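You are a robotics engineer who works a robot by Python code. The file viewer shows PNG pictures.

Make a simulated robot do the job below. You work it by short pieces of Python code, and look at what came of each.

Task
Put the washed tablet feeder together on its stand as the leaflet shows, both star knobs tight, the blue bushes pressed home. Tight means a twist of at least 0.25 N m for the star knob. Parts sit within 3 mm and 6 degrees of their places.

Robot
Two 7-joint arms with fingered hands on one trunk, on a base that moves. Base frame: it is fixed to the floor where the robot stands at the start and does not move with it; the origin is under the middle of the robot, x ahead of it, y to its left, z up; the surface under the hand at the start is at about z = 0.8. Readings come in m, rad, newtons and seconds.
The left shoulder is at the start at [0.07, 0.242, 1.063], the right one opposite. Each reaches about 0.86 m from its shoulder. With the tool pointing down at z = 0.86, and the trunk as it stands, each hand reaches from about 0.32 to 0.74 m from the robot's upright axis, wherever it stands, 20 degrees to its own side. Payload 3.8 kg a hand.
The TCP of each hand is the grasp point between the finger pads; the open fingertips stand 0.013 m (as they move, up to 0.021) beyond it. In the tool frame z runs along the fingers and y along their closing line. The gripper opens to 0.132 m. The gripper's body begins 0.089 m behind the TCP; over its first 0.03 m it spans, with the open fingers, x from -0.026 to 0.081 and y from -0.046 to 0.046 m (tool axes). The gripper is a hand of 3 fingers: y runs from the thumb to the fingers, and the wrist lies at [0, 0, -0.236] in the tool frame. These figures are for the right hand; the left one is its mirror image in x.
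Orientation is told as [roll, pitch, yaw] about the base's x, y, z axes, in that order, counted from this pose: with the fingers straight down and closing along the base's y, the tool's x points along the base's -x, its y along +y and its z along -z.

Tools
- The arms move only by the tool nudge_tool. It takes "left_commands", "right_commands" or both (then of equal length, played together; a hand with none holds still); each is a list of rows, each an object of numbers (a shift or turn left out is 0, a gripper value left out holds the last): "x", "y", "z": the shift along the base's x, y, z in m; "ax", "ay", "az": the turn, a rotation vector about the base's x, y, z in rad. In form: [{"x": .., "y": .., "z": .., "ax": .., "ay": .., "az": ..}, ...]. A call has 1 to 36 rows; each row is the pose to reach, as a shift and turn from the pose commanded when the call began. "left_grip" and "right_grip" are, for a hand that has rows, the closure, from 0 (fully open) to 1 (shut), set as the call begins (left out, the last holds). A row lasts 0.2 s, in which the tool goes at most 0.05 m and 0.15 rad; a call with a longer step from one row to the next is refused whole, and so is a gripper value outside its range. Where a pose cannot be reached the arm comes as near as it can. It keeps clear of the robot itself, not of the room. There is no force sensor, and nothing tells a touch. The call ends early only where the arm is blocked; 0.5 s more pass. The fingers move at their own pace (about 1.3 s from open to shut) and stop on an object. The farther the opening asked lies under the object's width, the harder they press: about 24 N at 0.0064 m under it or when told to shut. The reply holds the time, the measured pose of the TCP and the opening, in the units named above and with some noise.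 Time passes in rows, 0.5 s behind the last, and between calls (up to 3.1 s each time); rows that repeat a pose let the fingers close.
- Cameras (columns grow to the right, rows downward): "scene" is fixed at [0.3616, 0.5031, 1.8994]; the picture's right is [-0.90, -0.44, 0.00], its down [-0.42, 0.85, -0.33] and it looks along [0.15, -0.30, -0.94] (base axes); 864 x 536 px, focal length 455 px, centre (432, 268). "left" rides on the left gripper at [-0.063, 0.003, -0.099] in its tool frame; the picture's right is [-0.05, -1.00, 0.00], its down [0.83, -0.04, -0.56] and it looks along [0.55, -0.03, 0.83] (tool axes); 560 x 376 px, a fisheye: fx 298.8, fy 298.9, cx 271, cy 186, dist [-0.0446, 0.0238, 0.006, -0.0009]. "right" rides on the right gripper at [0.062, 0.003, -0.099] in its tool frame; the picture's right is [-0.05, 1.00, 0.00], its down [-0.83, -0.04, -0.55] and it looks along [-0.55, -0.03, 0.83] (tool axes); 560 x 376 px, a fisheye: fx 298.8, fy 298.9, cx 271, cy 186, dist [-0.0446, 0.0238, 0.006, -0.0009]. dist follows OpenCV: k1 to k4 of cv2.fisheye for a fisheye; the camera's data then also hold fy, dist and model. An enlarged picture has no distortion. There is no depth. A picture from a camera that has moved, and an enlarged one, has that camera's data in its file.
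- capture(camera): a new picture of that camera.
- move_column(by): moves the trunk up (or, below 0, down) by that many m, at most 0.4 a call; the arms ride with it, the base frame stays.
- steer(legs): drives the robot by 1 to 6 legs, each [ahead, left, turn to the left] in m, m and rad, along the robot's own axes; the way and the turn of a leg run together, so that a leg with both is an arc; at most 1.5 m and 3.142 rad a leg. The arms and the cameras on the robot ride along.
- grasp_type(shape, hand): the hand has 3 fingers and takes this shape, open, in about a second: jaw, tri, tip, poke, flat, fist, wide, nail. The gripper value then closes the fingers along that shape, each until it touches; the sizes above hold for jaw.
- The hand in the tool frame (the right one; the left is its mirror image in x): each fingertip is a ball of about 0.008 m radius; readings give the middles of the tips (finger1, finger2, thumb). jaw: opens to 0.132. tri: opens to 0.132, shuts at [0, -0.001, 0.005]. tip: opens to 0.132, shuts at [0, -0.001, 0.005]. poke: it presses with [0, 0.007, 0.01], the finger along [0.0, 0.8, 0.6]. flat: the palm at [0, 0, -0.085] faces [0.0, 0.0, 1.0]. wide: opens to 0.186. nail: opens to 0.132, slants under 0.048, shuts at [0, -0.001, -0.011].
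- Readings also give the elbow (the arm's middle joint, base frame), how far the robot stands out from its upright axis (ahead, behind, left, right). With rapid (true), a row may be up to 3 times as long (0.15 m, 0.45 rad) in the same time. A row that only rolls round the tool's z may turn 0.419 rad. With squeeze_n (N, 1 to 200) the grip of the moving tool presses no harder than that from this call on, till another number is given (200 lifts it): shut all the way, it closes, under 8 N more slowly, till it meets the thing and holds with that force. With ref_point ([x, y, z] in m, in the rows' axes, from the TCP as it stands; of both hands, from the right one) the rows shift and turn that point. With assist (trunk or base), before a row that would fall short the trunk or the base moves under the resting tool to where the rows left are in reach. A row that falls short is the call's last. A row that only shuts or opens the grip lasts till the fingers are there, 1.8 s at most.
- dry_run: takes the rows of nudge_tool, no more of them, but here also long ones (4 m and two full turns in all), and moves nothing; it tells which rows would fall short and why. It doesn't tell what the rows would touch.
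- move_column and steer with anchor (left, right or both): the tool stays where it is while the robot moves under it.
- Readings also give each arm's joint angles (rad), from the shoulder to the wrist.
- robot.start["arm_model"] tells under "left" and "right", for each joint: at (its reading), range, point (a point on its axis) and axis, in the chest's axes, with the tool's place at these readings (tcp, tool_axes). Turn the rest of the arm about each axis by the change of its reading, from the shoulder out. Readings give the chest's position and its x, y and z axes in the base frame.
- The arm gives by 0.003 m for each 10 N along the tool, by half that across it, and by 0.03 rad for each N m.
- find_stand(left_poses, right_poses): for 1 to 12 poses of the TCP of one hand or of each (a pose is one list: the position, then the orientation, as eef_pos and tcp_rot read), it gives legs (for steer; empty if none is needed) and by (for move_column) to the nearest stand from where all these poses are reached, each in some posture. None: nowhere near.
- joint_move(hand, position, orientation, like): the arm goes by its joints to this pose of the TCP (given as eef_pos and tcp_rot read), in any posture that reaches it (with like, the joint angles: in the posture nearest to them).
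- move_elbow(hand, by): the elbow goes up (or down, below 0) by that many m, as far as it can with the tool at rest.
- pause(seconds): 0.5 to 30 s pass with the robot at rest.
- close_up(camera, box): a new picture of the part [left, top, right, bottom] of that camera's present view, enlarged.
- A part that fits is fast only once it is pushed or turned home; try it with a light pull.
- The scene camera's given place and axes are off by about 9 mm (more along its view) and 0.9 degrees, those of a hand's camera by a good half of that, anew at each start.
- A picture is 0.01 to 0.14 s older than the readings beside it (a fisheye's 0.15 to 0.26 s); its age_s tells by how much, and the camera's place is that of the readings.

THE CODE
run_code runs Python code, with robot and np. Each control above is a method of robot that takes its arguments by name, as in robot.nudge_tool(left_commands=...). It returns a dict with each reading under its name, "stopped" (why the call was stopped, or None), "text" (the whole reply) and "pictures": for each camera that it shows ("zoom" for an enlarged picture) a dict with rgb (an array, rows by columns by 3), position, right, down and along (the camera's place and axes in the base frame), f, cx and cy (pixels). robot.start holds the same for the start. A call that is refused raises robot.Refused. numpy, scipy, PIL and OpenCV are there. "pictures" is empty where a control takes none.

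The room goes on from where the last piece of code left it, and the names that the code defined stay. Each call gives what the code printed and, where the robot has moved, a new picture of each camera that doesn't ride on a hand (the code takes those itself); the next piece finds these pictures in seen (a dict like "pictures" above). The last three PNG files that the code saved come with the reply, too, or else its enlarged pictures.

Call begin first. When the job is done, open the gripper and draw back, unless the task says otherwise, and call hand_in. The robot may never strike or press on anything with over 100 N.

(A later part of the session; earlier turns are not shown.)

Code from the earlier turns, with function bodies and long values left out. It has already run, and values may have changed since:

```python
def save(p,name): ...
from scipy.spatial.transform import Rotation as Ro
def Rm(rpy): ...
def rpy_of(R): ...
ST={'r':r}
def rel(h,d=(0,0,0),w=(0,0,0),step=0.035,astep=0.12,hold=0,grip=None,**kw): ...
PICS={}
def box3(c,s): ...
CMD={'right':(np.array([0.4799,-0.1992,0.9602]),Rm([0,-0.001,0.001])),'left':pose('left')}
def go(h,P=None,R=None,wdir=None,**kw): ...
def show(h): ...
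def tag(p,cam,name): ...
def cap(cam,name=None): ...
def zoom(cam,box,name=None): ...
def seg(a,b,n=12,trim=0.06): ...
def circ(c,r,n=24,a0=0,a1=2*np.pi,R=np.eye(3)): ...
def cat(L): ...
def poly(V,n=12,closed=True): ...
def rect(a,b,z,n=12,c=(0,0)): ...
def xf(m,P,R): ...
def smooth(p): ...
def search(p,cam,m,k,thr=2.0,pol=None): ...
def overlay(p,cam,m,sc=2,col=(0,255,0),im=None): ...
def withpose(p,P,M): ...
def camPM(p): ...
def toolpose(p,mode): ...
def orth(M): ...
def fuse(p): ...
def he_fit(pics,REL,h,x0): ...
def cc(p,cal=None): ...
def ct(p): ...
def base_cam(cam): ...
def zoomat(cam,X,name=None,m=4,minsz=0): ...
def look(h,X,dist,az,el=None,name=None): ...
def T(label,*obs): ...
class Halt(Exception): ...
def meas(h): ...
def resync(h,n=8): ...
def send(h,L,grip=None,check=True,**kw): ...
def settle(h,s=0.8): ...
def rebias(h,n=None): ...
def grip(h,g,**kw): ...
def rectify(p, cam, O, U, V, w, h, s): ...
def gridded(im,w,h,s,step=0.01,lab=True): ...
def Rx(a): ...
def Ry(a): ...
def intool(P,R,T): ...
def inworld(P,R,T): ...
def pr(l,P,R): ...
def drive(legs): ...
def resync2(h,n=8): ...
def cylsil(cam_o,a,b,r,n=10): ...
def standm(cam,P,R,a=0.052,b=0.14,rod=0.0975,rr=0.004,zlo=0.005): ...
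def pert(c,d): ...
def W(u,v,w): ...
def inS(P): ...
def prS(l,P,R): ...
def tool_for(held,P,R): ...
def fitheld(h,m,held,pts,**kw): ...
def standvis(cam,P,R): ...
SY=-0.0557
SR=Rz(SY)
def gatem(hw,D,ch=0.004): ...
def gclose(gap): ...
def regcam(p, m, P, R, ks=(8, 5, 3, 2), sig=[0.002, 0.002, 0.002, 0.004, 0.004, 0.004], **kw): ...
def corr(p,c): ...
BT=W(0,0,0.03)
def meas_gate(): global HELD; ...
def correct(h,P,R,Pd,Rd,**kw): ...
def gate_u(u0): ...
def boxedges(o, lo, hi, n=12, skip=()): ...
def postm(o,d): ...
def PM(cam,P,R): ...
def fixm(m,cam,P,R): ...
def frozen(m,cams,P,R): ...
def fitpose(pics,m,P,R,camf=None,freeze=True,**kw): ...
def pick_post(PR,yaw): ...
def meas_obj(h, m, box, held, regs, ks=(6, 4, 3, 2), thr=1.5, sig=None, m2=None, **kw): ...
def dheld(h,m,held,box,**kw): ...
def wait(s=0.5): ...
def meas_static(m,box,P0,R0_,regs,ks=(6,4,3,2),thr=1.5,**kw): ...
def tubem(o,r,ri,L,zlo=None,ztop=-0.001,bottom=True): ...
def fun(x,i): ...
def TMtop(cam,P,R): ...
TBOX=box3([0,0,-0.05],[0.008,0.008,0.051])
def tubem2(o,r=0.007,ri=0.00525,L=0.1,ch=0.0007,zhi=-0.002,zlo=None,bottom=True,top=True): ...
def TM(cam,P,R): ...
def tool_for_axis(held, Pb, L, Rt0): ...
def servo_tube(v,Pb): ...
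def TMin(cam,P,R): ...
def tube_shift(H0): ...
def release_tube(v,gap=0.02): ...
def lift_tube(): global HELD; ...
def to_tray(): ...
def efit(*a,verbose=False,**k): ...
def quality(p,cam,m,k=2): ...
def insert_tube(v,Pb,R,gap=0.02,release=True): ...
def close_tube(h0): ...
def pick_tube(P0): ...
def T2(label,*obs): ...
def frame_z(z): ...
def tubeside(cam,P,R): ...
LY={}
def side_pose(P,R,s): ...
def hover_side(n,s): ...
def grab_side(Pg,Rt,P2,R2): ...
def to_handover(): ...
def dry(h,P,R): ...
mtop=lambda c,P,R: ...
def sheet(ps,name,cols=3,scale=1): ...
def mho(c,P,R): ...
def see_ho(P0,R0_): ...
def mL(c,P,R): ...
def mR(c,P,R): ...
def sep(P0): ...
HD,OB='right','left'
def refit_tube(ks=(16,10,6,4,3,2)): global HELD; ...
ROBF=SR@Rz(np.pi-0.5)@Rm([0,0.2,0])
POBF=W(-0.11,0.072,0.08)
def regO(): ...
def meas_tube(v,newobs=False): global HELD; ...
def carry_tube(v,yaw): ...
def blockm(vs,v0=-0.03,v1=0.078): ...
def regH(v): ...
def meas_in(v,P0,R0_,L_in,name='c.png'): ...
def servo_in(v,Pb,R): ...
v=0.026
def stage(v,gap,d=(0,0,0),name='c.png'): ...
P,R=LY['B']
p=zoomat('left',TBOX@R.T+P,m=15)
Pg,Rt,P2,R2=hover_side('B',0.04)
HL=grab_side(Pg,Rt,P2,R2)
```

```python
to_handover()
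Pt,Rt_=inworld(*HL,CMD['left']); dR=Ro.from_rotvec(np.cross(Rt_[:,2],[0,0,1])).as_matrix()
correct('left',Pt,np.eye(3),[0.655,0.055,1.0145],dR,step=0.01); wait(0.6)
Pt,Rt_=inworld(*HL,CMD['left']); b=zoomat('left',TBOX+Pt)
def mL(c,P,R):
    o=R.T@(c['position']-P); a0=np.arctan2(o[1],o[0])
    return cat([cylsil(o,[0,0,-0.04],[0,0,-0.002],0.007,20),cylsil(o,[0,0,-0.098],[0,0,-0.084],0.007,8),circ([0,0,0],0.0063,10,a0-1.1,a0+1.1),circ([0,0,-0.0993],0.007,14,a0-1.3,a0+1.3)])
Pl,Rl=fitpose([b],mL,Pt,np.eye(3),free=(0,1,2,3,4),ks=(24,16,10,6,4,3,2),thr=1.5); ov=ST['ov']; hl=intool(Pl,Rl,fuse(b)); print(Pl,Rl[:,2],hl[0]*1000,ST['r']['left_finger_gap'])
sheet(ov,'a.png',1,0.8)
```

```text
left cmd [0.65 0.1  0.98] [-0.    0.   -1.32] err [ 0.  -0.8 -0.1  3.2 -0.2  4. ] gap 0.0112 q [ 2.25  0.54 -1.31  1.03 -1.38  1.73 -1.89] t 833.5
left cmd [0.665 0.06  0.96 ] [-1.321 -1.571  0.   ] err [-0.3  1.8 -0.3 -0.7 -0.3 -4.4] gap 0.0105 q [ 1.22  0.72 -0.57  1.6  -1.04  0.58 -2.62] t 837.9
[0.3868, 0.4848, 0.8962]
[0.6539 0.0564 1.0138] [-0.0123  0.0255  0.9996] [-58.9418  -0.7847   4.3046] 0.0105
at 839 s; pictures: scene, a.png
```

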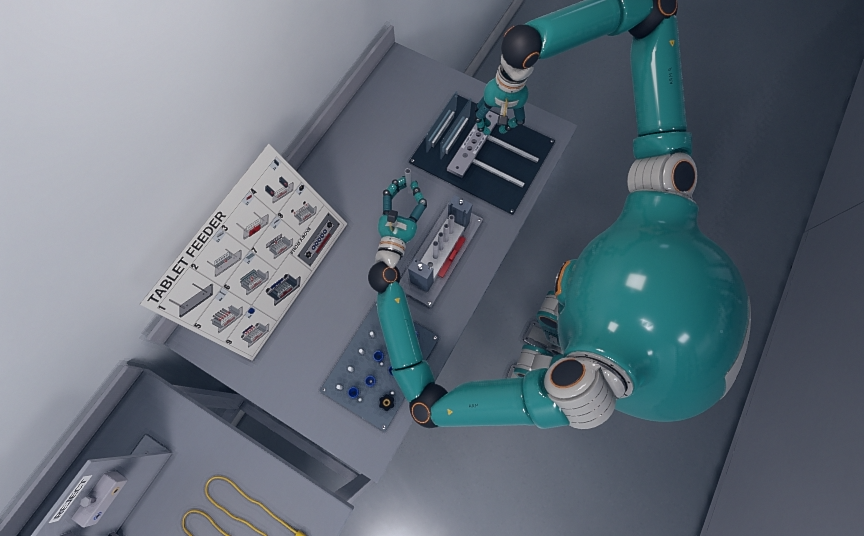

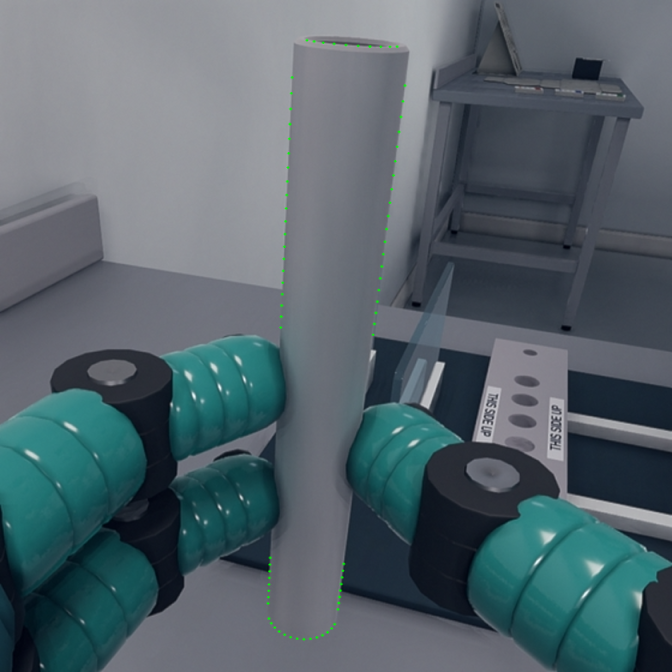

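```python
Pt,Rt_=inworld(*hl,CMD['left']); dR=Ro.from_rotvec(np.cross(Rt_[:,2],[0,0,1])).as_matrix()
correct('left',Pt,np.eye(3),Pt,dR,step=0.003)
YR2=SY-np.pi/2+0.3; Rr=Rm([0,0,YR2]); Pg=Pl-Rr@[0,0.003,-0.0055]
go('right',[0.55,-0.07,1.06],Rr,grip=gclose(0.026)); go('right',Pg+[0,0,0.03],Rr,step=0.025); settle('right')
hr,hl=sep(Pl); assert np.linalg.norm(hr[0]-[0,0.003,0.0245])<0.004
rel('right',CMD['right'][1]@(hr[0]-[0,0.003,-0.0055]),step=0.008); settle('right')
hr,hl=sep(Pl)
```

```text
L [ 655.2446   54.7271 1013.196 ] [ 16.9282 -28.2119] R [ 655.5236   55.7166 1012.996 ] [ 13.9386 -17.4003]
in right [-0.7992  4.9536 24.6625] [ -18.1322   10.092  -999.7847] in left [-59.2946  -0.0486   6.2968] [-999.8889    6.398    13.4605]
L [ 655.2382   54.7227 1013.1916] [ 16.7628 -28.1185] R [ 655.8475   55.7426 1013.389 ] [ 13.436  -17.0189]
in right [-0.2428  2.979  -5.1725] [ -16.956    10.0709 -999.8055] in left [-59.2886  -0.0542   6.311 ] [-999.8882    6.3644   13.5295]
at 845 s; pictures: scene, a.png
```

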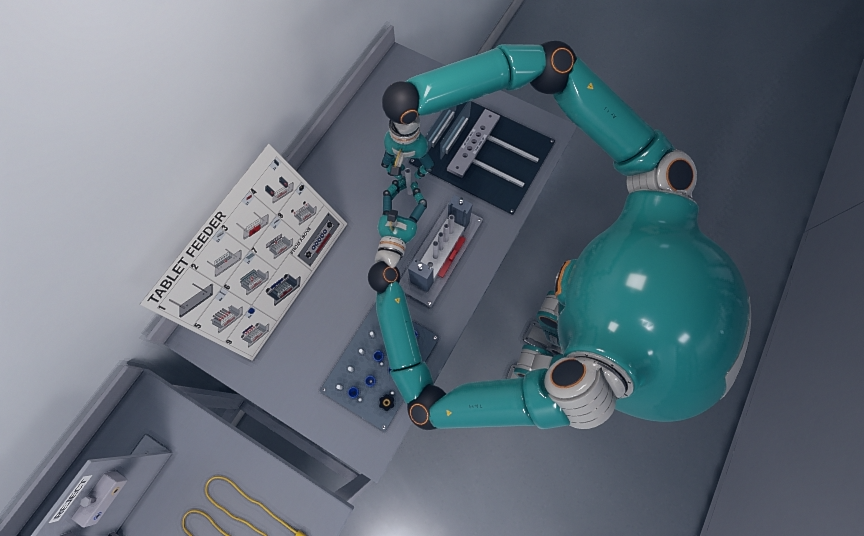

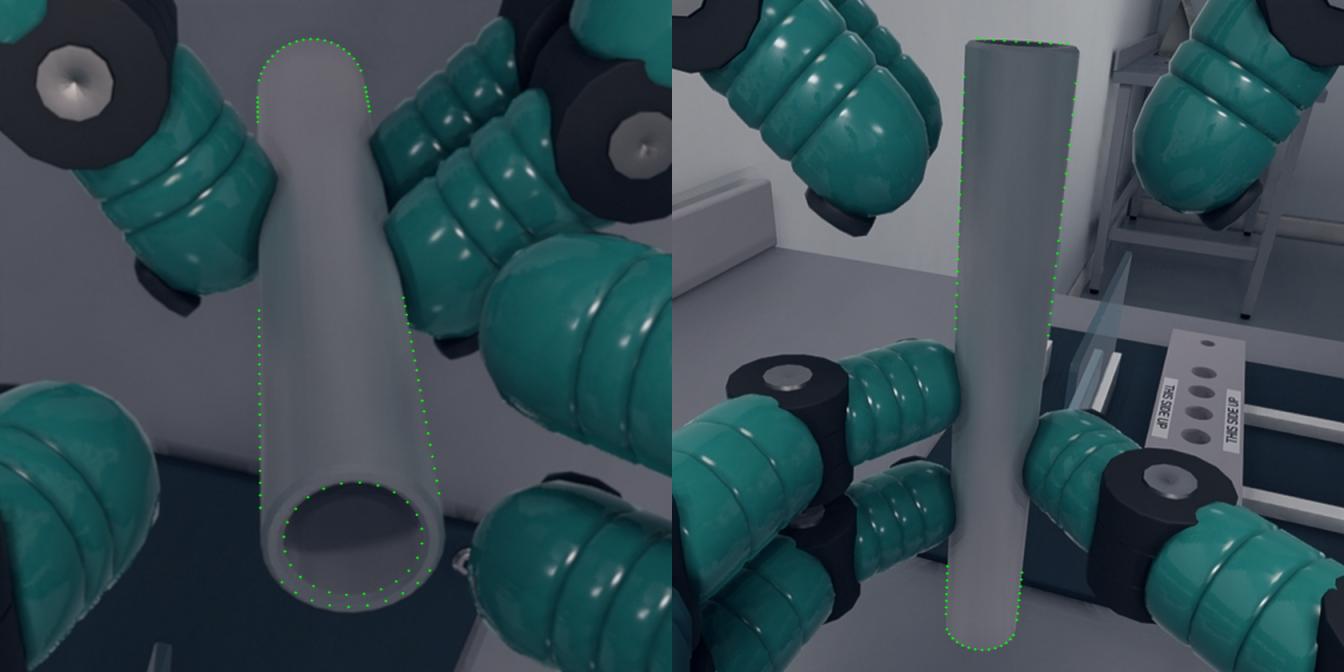

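```python
print(grip('right',gclose(0.012))[0]); print(grip('right',gclose(0.0045),squeeze_n=12)[0])
for i in range(4):
    wait(0.7); print(ST['r']['right_finger_gap'],np.ravel(ST['r']['right_fingertips']))
hr,hl=sep(Pl)
```

```text
0.0134
0.0092
0.0076 [ 0.0116  0.0088  0.0051 -0.0124  0.0097  0.0037 -0.0001 -0.01    0.0028]
0.0078 [ 0.0116  0.0088  0.0051 -0.0124  0.0097  0.0037 -0.0001 -0.01    0.0028]
0.0078 [ 0.0116  0.0088  0.0051 -0.0124  0.0097  0.0037 -0.0001 -0.01    0.0028]
0.0078 [ 0.0116  0.0088  0.0051 -0.0124  0.0097  0.0037 -0.0001 -0.01    0.0028]
L [ 656.1982   54.609  1013.4148] [ 38.7586 -21.9246] R [ 656.3327   56.8229 1015.6445] [32.4766 -4.0705]
in right [ 0.6204  3.8206 -7.5452] [  -9.2551   31.5209 -999.4602] in left [-59.3806   0.8166   6.6911] [-999.4987   28.54     13.702 ]
at 850 s; pictures: scene, a.png
```

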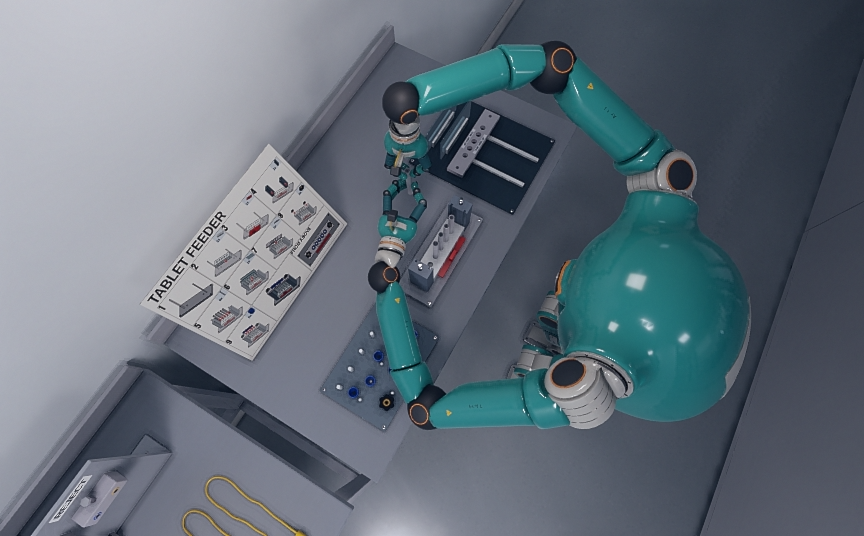

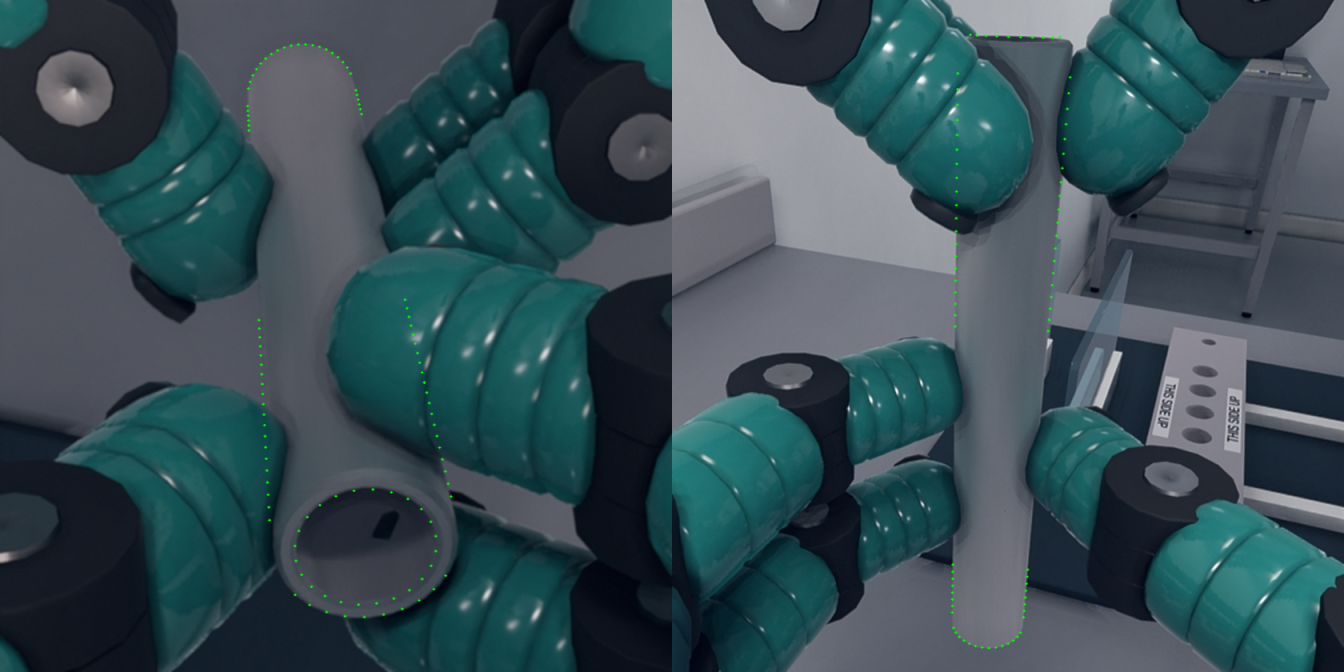

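```python
print(grip('left',gclose(0.016))[0]); wait(0.5); print(grip('left',gclose(0.03))[0]); wait(0.6)
hr,hl=sep(Pl); print(ST['r']['right_finger_gap'])
Pw,Rw=inworld(*hl,fuse(cap('left'))); HELD=intool(Pw,Rw,fuse(cap('right'))); print(HELD[0]*1000); refit_tube()
```

```text
0.0154
0.0297
L [ 656.5659   54.2774 1013.3539] [ 54.0841 -25.6495] R [ 656.9076   55.8901 1014.5569] [ 49.7372 -11.2478]
in right [-0.4223  4.128  -6.4407] [ -20.4157   46.4697 -998.7111] in left [-59.417    1.1274   7.0926] [-998.8487   43.2173   20.8192]
0.0078
[-1.9058  3.4016 -5.2423]
held [-0.47  4.16 -6.39] [-20.5  46.6] q 0.72 gap 0.0078 t 852.5
at 852 s; pictures: scene, a.png
```

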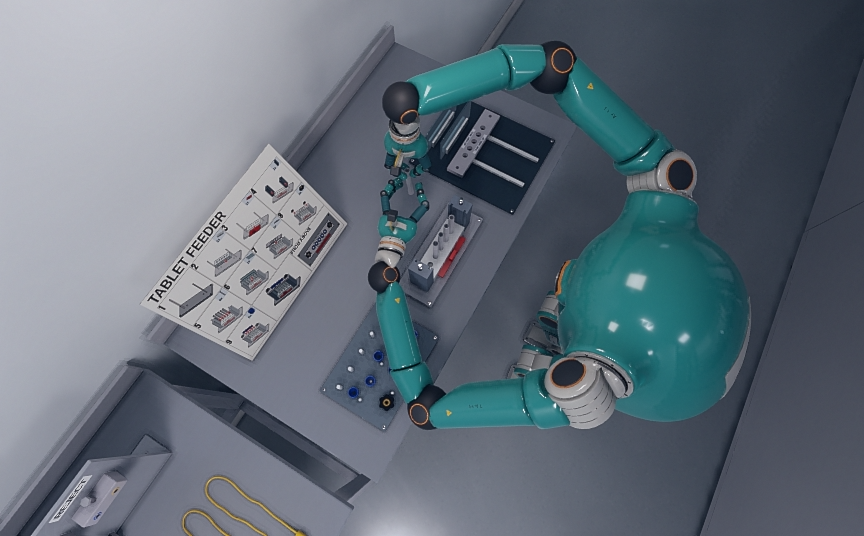

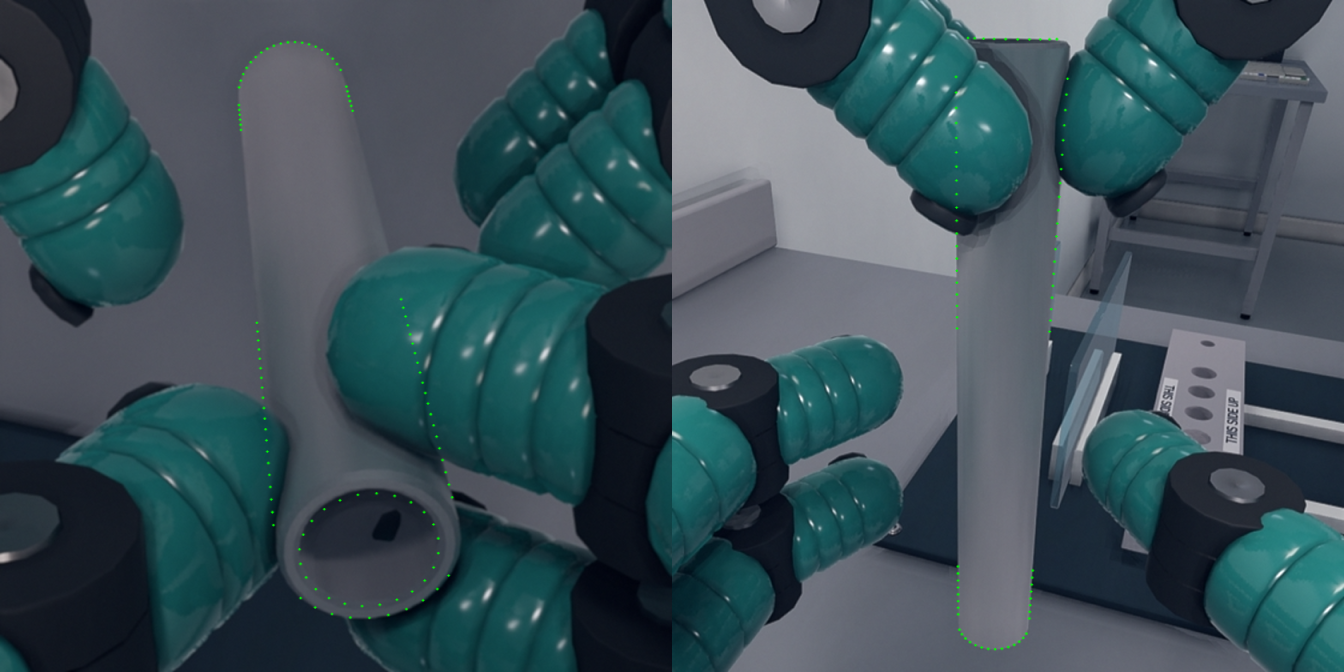

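```python
HELD=(HELD[0]+[-0.0007,0,0.001],HELD[1])
rel('left',-CMD['left'][1][:,2]*0.06,step=0.012)
go('right',[0.62,-0.045,1.02],step=0.012); refit_tube()
go('left',[0.64,0.2,1.0],[0,0,-1.2],step=0.02,astep=0.08)
go('left',[0.58,0.28,1.02],[0,0,0.5],grip=0.0); go('left',[0.46,0.25,1.0],[0,0,2.0]); go('left',POBF+[0,0,0.09],ROBF); go('left',POBF,step=0.02); settle('left'); show('left')
carry_tube(0.052,YR2); show('right')
regO(); v=0.052
q=zoomat(HD,box3(W(0,v,0.03),[0.03,0.035,0])); ST['cl']=(np.eye(3),-np.array([0.0006,-0.00025,0]))
m=xf(cat([circ([0,0.052,0],0.0073,32),seg([0.026,0.02,0],[0.026,0.07,0],12),seg([-0.026,0.02,0],[-0.026,0.07,0],12)]),BT,SR)
sheet([overlay(q,corr(q,ST['cl']),m,sc=1.5)]+ST['crov'],'a.png',2)
```

```text
held [-0.28  4.91 -5.74] [-6.5 94. ] q 0.84 gap 0.0078 t 856.1
left cmd [0.4256 0.2093 0.8936] [0.    0.2   2.586] err [-0.8  0.2  0.7 -3.6  3.4  0.1] gap 0.1314 q [ 2.3   1.21 -1.58  2.47 -1.53  1.22  2.77] t 870.6
held [-0.15  3.8  -4.57] [-3.5 52.5] q 0.80 gap 0.0055 t 876.4
held [-0.16  4.2  -4.05] [17.7 65.1] q 0.68 gap 0.0054 t 878.5
held [-0.12  4.24 -4.07] [21.7 69.9] q 0.77 gap 0.0054 t 880.5
right cmd [0.5304 0.1825 0.9463] [ 0.065  0.018 -1.326] err [ 0.3 -0.3  1.3  1.7 -1.4 -0.1] gap 0.0054 q [ 2.5   0.59 -1.68  1.58  2.02 -1.29  1.16] t 880.5
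  reg left [ 0.53  0.48 -0.63] [-0.3  0.  -1. ]
at 880 s; pictures: scene, a.png
```

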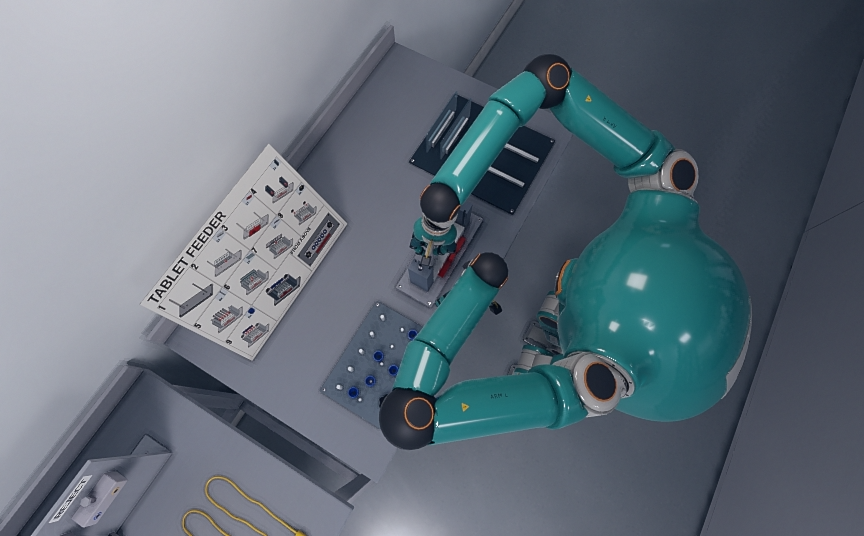

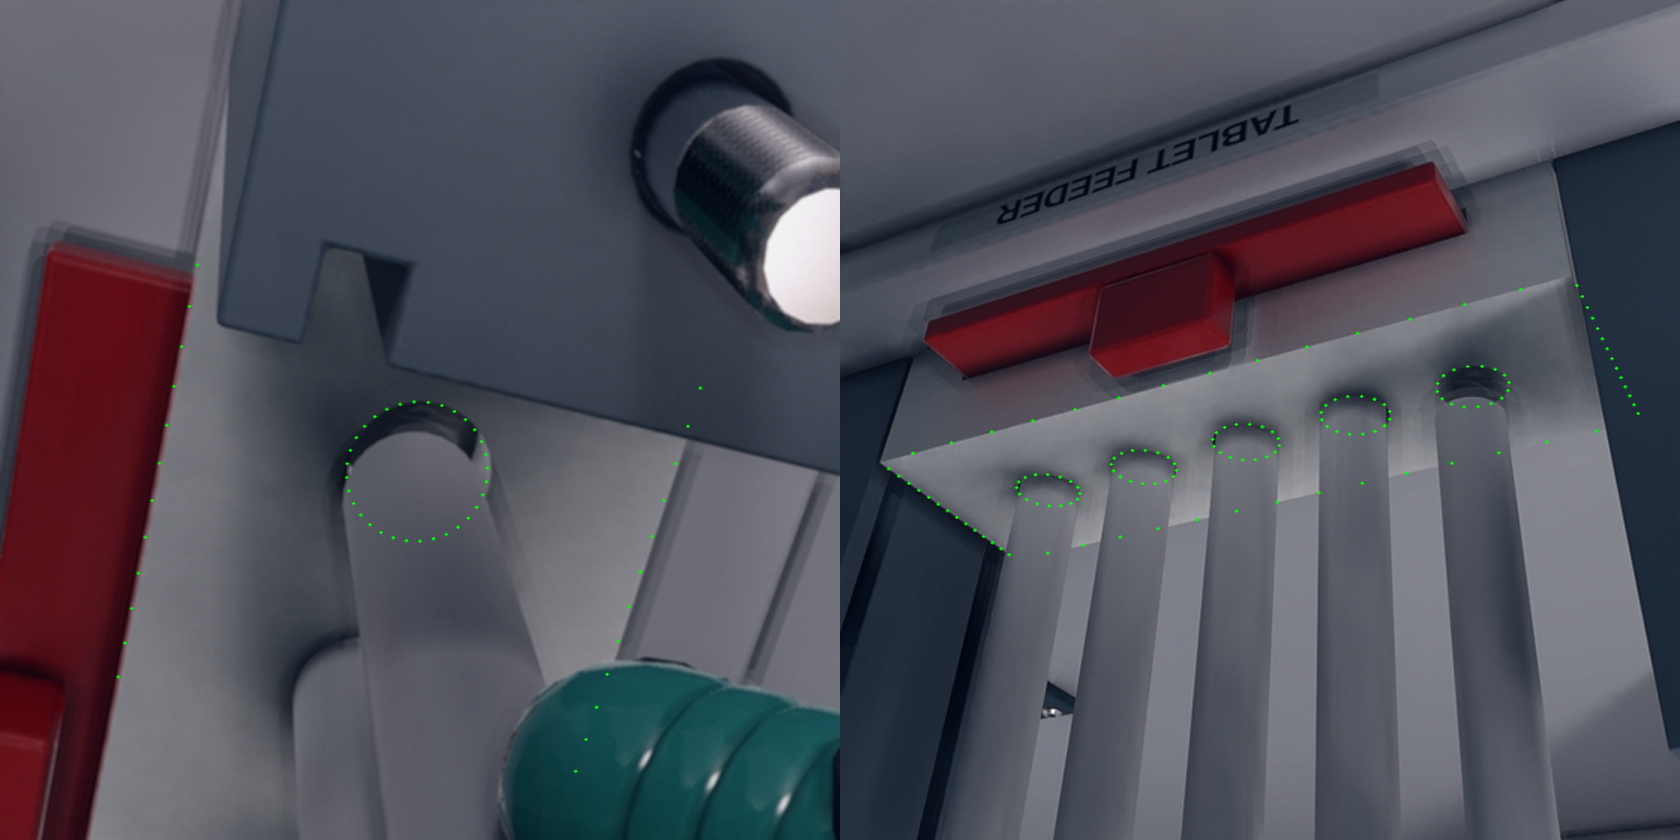

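```python
def regH(v):
    q=zoomat(HD,box3(W(0,v,0.03),[0.028,0.025,0]))
    m=cat([circ([0,0.052,0],0.0073,20,0.7,2.9),seg([0.026,0.035,0],[0.026,0.06,0],8)])
    cl=regcam(q,m,BT,SR,free=(0,1),sig=None,thr=1.5,ks=(6,4,3,2)); ST['cl']=cl; return q,cl
Pb,R,ov=meas_tube(v)
P,R,e,q=servo_in(v,Pb,R)
```

```text
reg right [ 0.99 -0.19  0.  ] [0. 0. 0.]
bottom own [-1.29 51.34 37.67] both [-1.23 51.21 37.04] tilt [3.6 1.8] q [0.74 0.61] gap 0.0054
  reg right [0.52 0.45 0.  ] [0. 0. 0.]
bottom own [ 0.18 51.31 31.7 ] both [-0.72 52.64 31.86] tilt [11.2 -7.8] q [0.49 0.51] gap 0.0054
  reg right [0.6  0.07 0.  ] [0. 0. 0.]
bottom own [ 0.24 51.59 33.26] both [-0.2  52.33 33.41] tilt [2.  6.1] q [0.59 0.64] gap 0.0054
IN: top [  0.    52.3  127.56] at rim [-0.74 52.14] q [0.7  0.98] gap 0.0048
at 884 s; pictures: scene, a.png, c.png
```

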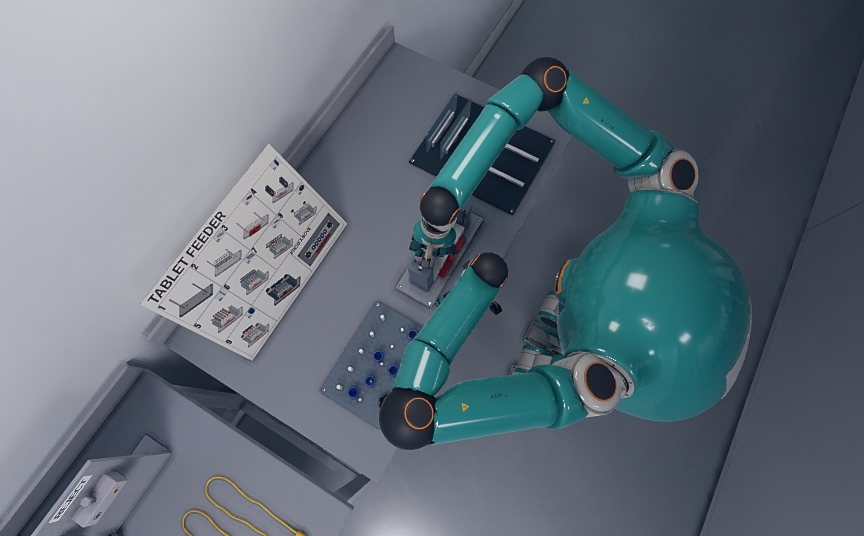

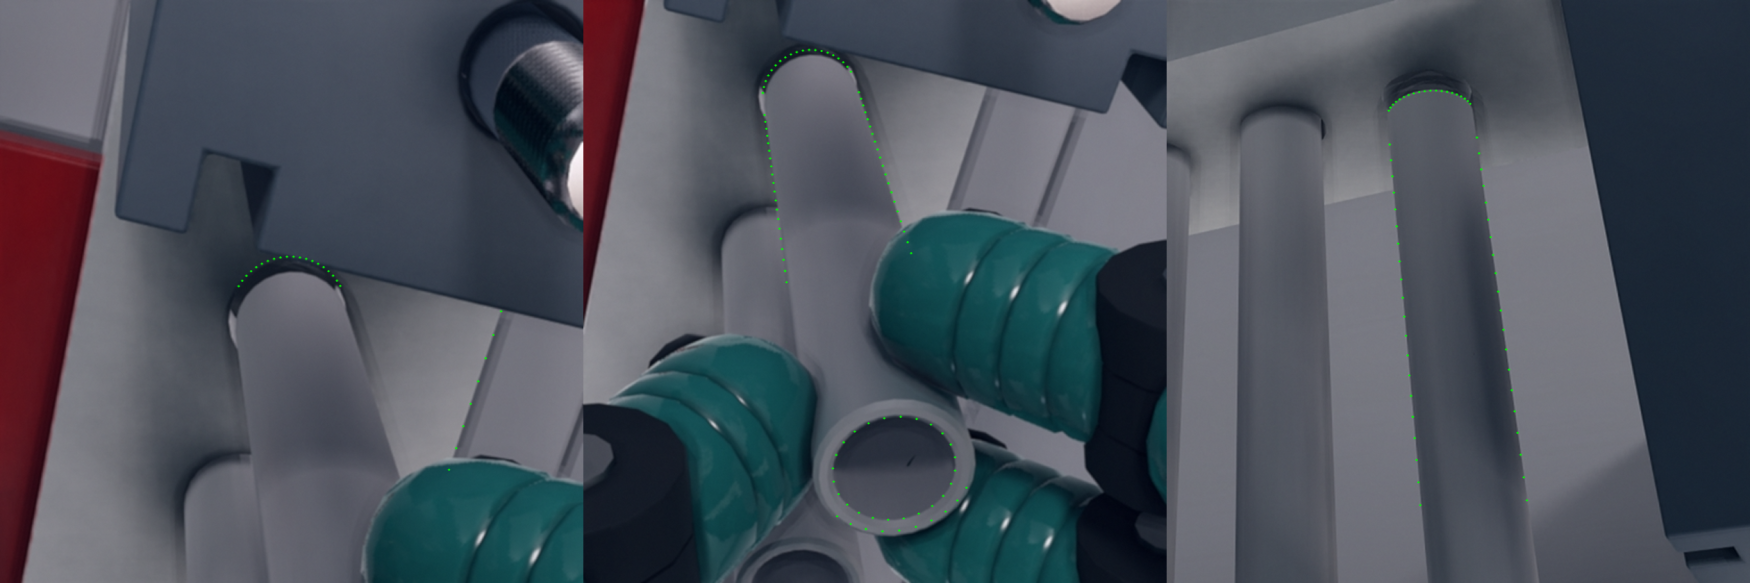

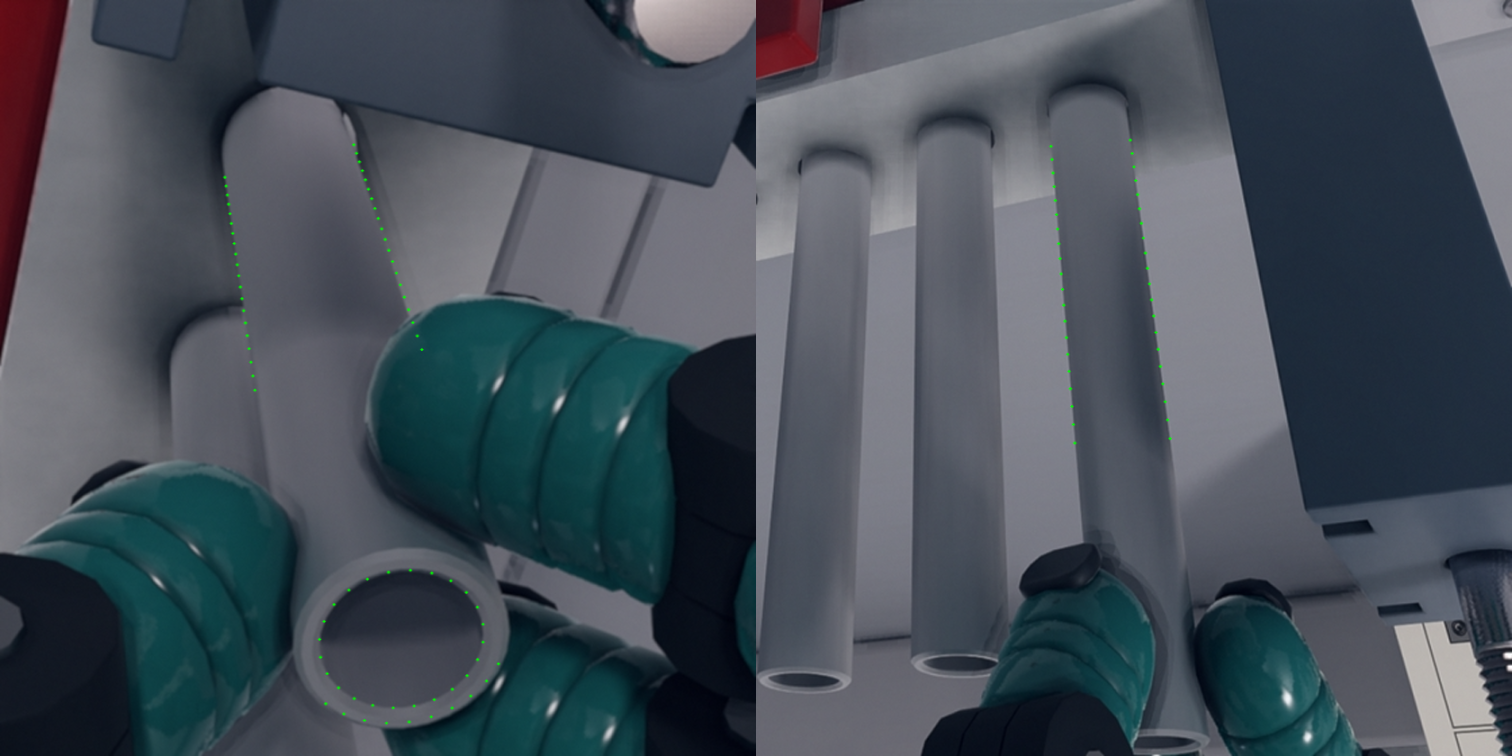

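```python
rel(HD,[0,0,-0.005],step=0.002); wait(0.6)
P,R,e,q=meas_in(v,P-[0,0,0.005],R,0.008,'a.png')
assert inS(P)[2]<0.1235 and q>0.5
rel(HD,[0,0,0.115-inS(P)[2]],step=0.002); wait(0.6)
P,R,e,q=meas_in(v,W(0,v,0.116),np.eye(3),0.014); ST['Ptop']=P
```

```text
IN: top [  0.    52.49 121.75] at rim [-0.58 52.1 ] q [0.78 0.98] gap 0.0053
IN: top [ -0.22  52.83 116.6 ] at rim [-0.46 52.41] q [0.82 0.95] gap 0.0054
at 888 s; pictures: scene, a.png, c.png
```

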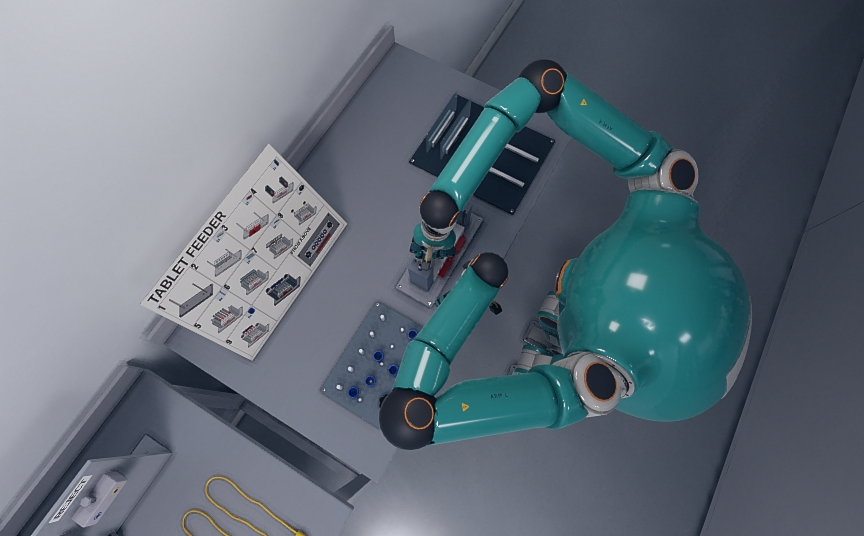

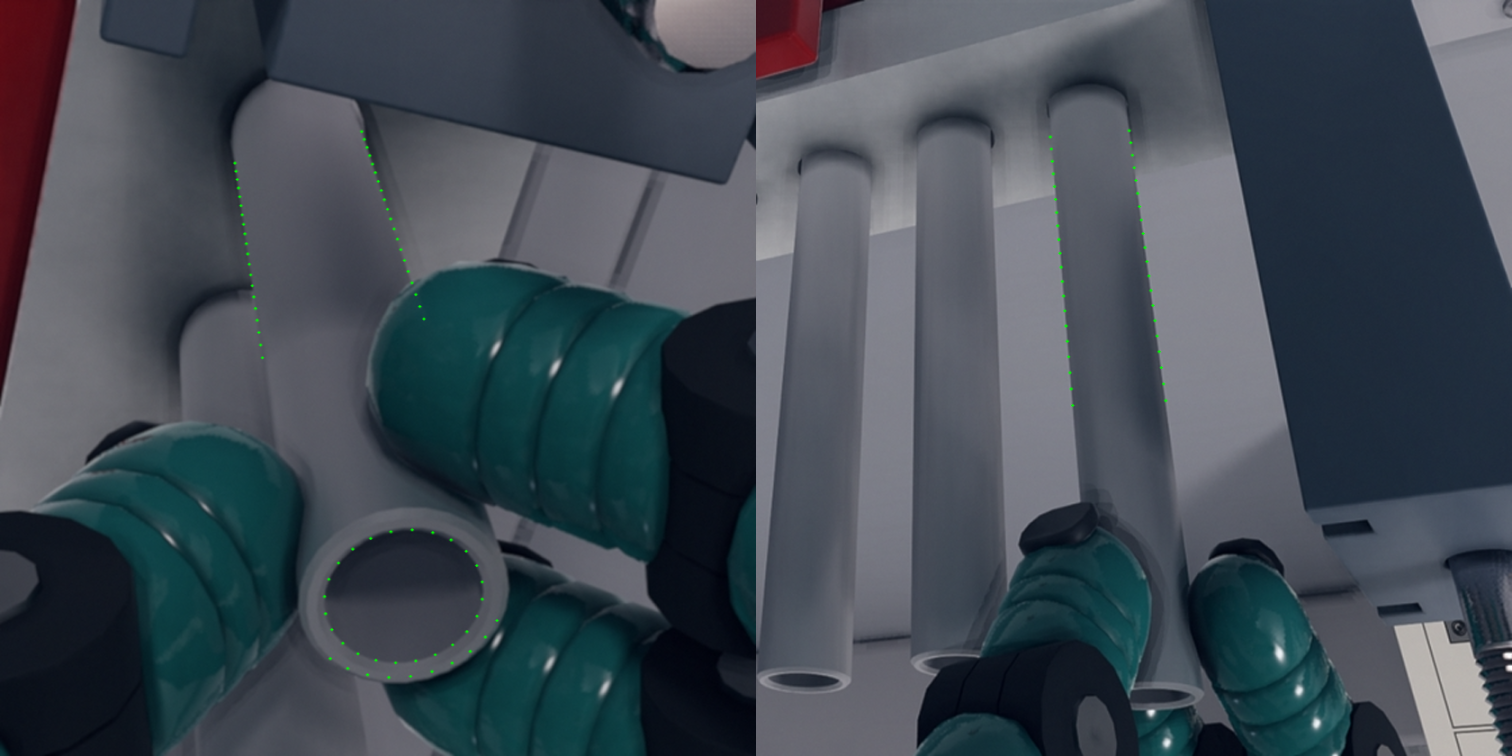

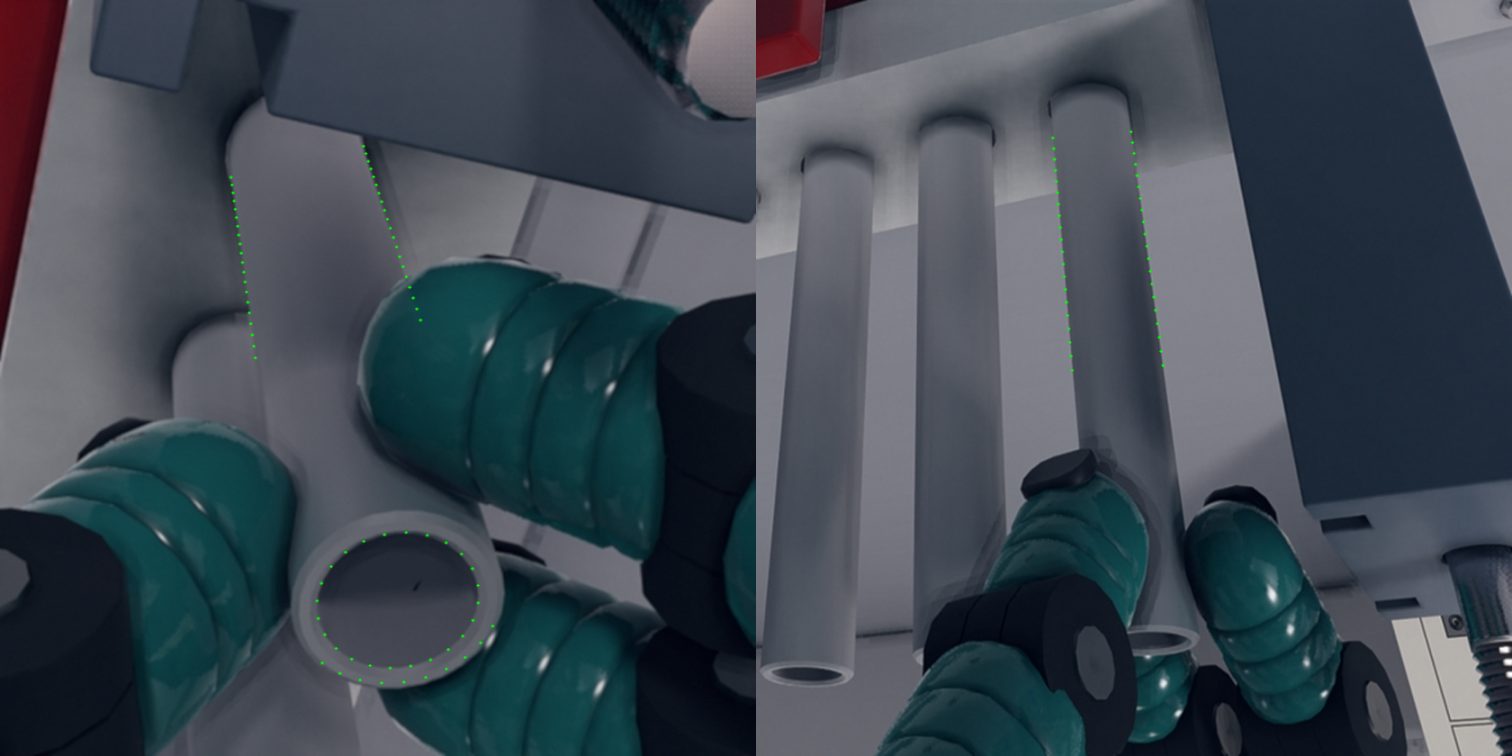

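```python
ok=lambda: abs(inS(ST['Ptop'])[2]-0.116)<0.002 and np.hypot(inS(ST['Ptop'])[0],inS(ST['Ptop'])[1]-v)<0.003
stage(v,0.009,(0,0,-0.0005)); assert ok()
stage(v,0.013); assert ok()
stage(v,0.017); assert ok()
stage(v,0.017,(0,0,0.006),'a.png'); assert ok()
rel(HD,[0,0,0.014],step=0.004); wait(0.5); meas_in(v,ST['Ptop'],np.eye(3),0.014,'c.png')
```

```text
IN: top [ -0.54  52.69 116.7 ] at rim [-0.49 52.34] q [0.8  0.95] gap 0.0086
   tube in tool [ 0.3  3.2 -6.3] [ 12.4  11.8   5.3 -11.2  11.6   5.4  -0.1 -12.2   4.2]
IN: top [ -0.35  52.32 116.52] at rim [-0.53 52.33] q [0.84 0.95] gap 0.0129
   tube in tool [-0.1  3.3 -6.1] [ 12.1  13.7   4.9 -12.3  14.2   4.4   0.2 -14.6   3.9]
IN: top [ -0.34  52.28 116.48] at rim [-0.54 52.34] q [0.84 0.95] gap 0.0179
   tube in tool [-0.2  3.3 -6.1] [ 12.1  16.4   4.7 -11.7  15.8   4.3  -0.1 -18.7   4.9]
IN: top [  0.08  52.23 116.62] at rim [-0.05 52.2 ] q [0.85 0.95] gap 0.0179
   tube in tool [-0.4  3.2 -0.2] [ 12.1  16.4   4.7 -11.7  15.8   4.3  -0.1 -18.7   4.9]
IN: top [ -0.2   52.31 116.99] at rim [-0.27 52.24] q [0.78 0.98] gap 0.0179
at 894 s; pictures: scene, a.png, c.png
```

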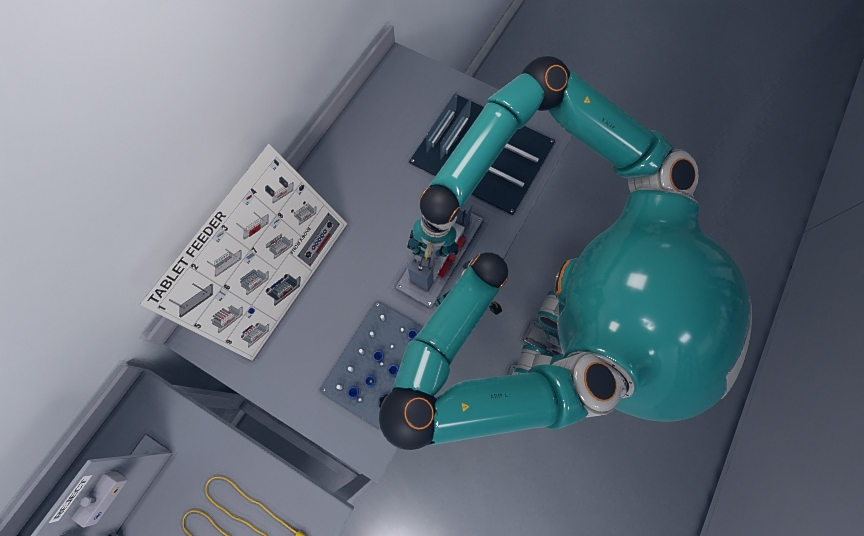

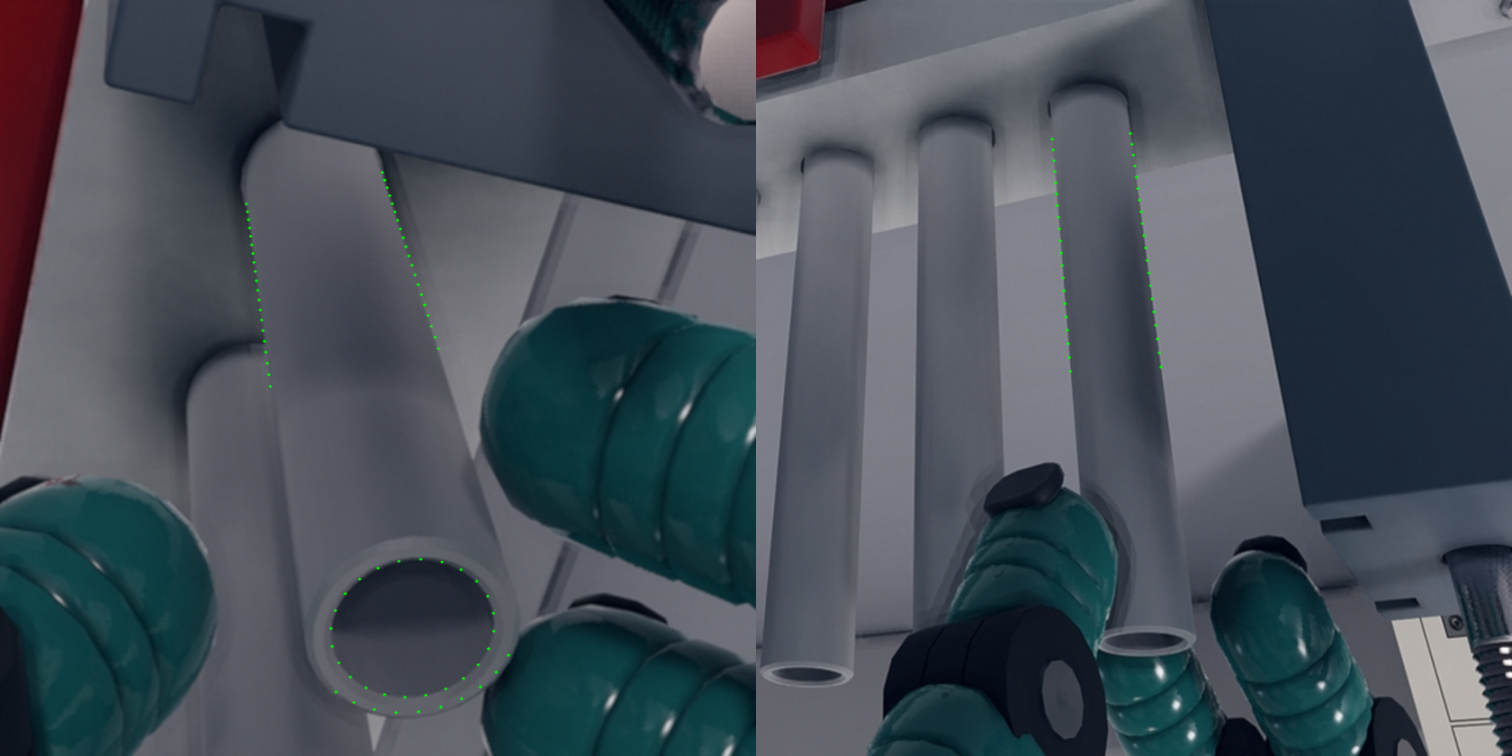

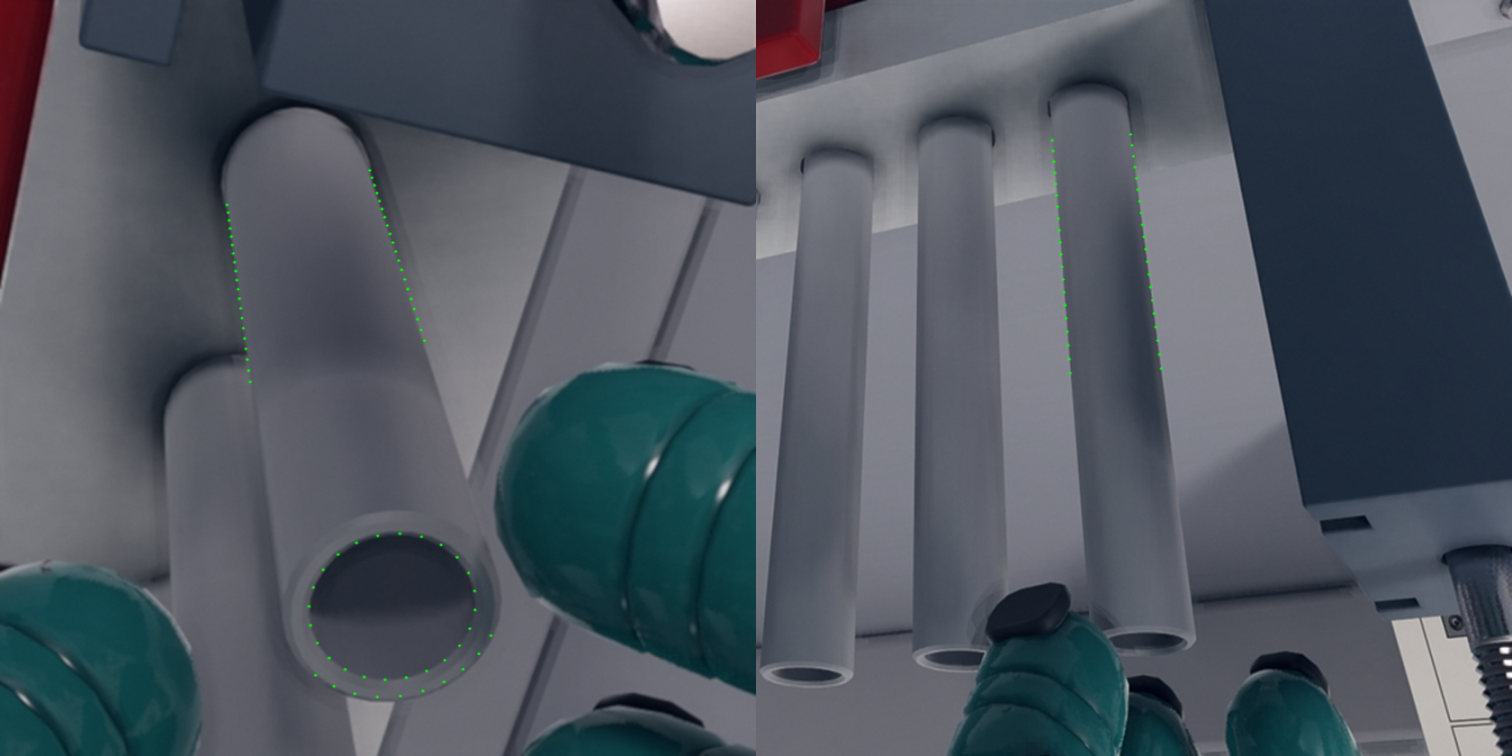

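```python
rel('right',[0,0,0.09],step=0.02); go('right',[0.55,-0.1,1.04],[0,0,-0.3],grip=0.0,squeeze_n=200)
PN1=np.array([0.65215,-0.206,0.8835]); PN2=np.array([0.6967,-0.2085,0.8835])
go('right',[0.6,-0.206,0.94],[0,0,SY]); settle('right'); show('right')
pts=box3(PN1+[0.02,0,-0.04],[0.03,0.095,0.045])
zoomat('right',pts,'pa0')
go('right',[0.66,-0.25,0.95],[0,0,SY+0.9]); settle('right'); show('right'); zoomat('right',pts,'pa1')
go('right',[0.66,-0.27,0.94],[0,0,SY+np.pi/2]); settle('right'); show('right'); zoomat('right',pts,'pa2')
save(PICS['pa0'],'a.png') if False else None
sheet([PICS['pa0']],'a.png',1,2); sheet([PICS['pa1']],'b.png',1,2); sheet([PICS['pa2']],'c.png',1,2)
```

```text
right cmd [ 0.6   -0.206  0.94 ] [-0.     0.    -0.056] err [-0.2 -0.4 -0.2 -2.   0.1  0.7] gap 0.1322 q [ 2.16  1.44 -1.56  1.65  1.86 -1.54 -0.86] t 900.6
right cmd [ 0.66 -0.25  0.95] [0.    0.    0.844] err [-0.3  0.2 -0.7  5.  -0.4  2.7] gap 0.1322 q [ 2.12  1.33 -1.51  1.28  1.83 -1.62 -2.  ] t 903.4
right cmd [ 0.66 -0.27  0.94] [0.    0.    1.515] err [ 0.8 -0.4  1.2 -1.   0.1  0.9] gap 0.1322 q [ 2.07  1.35 -1.48  1.26  1.8  -1.61 -2.72] t 905.8
at 906 s; pictures: scene, a.png, b.png, c.png
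```

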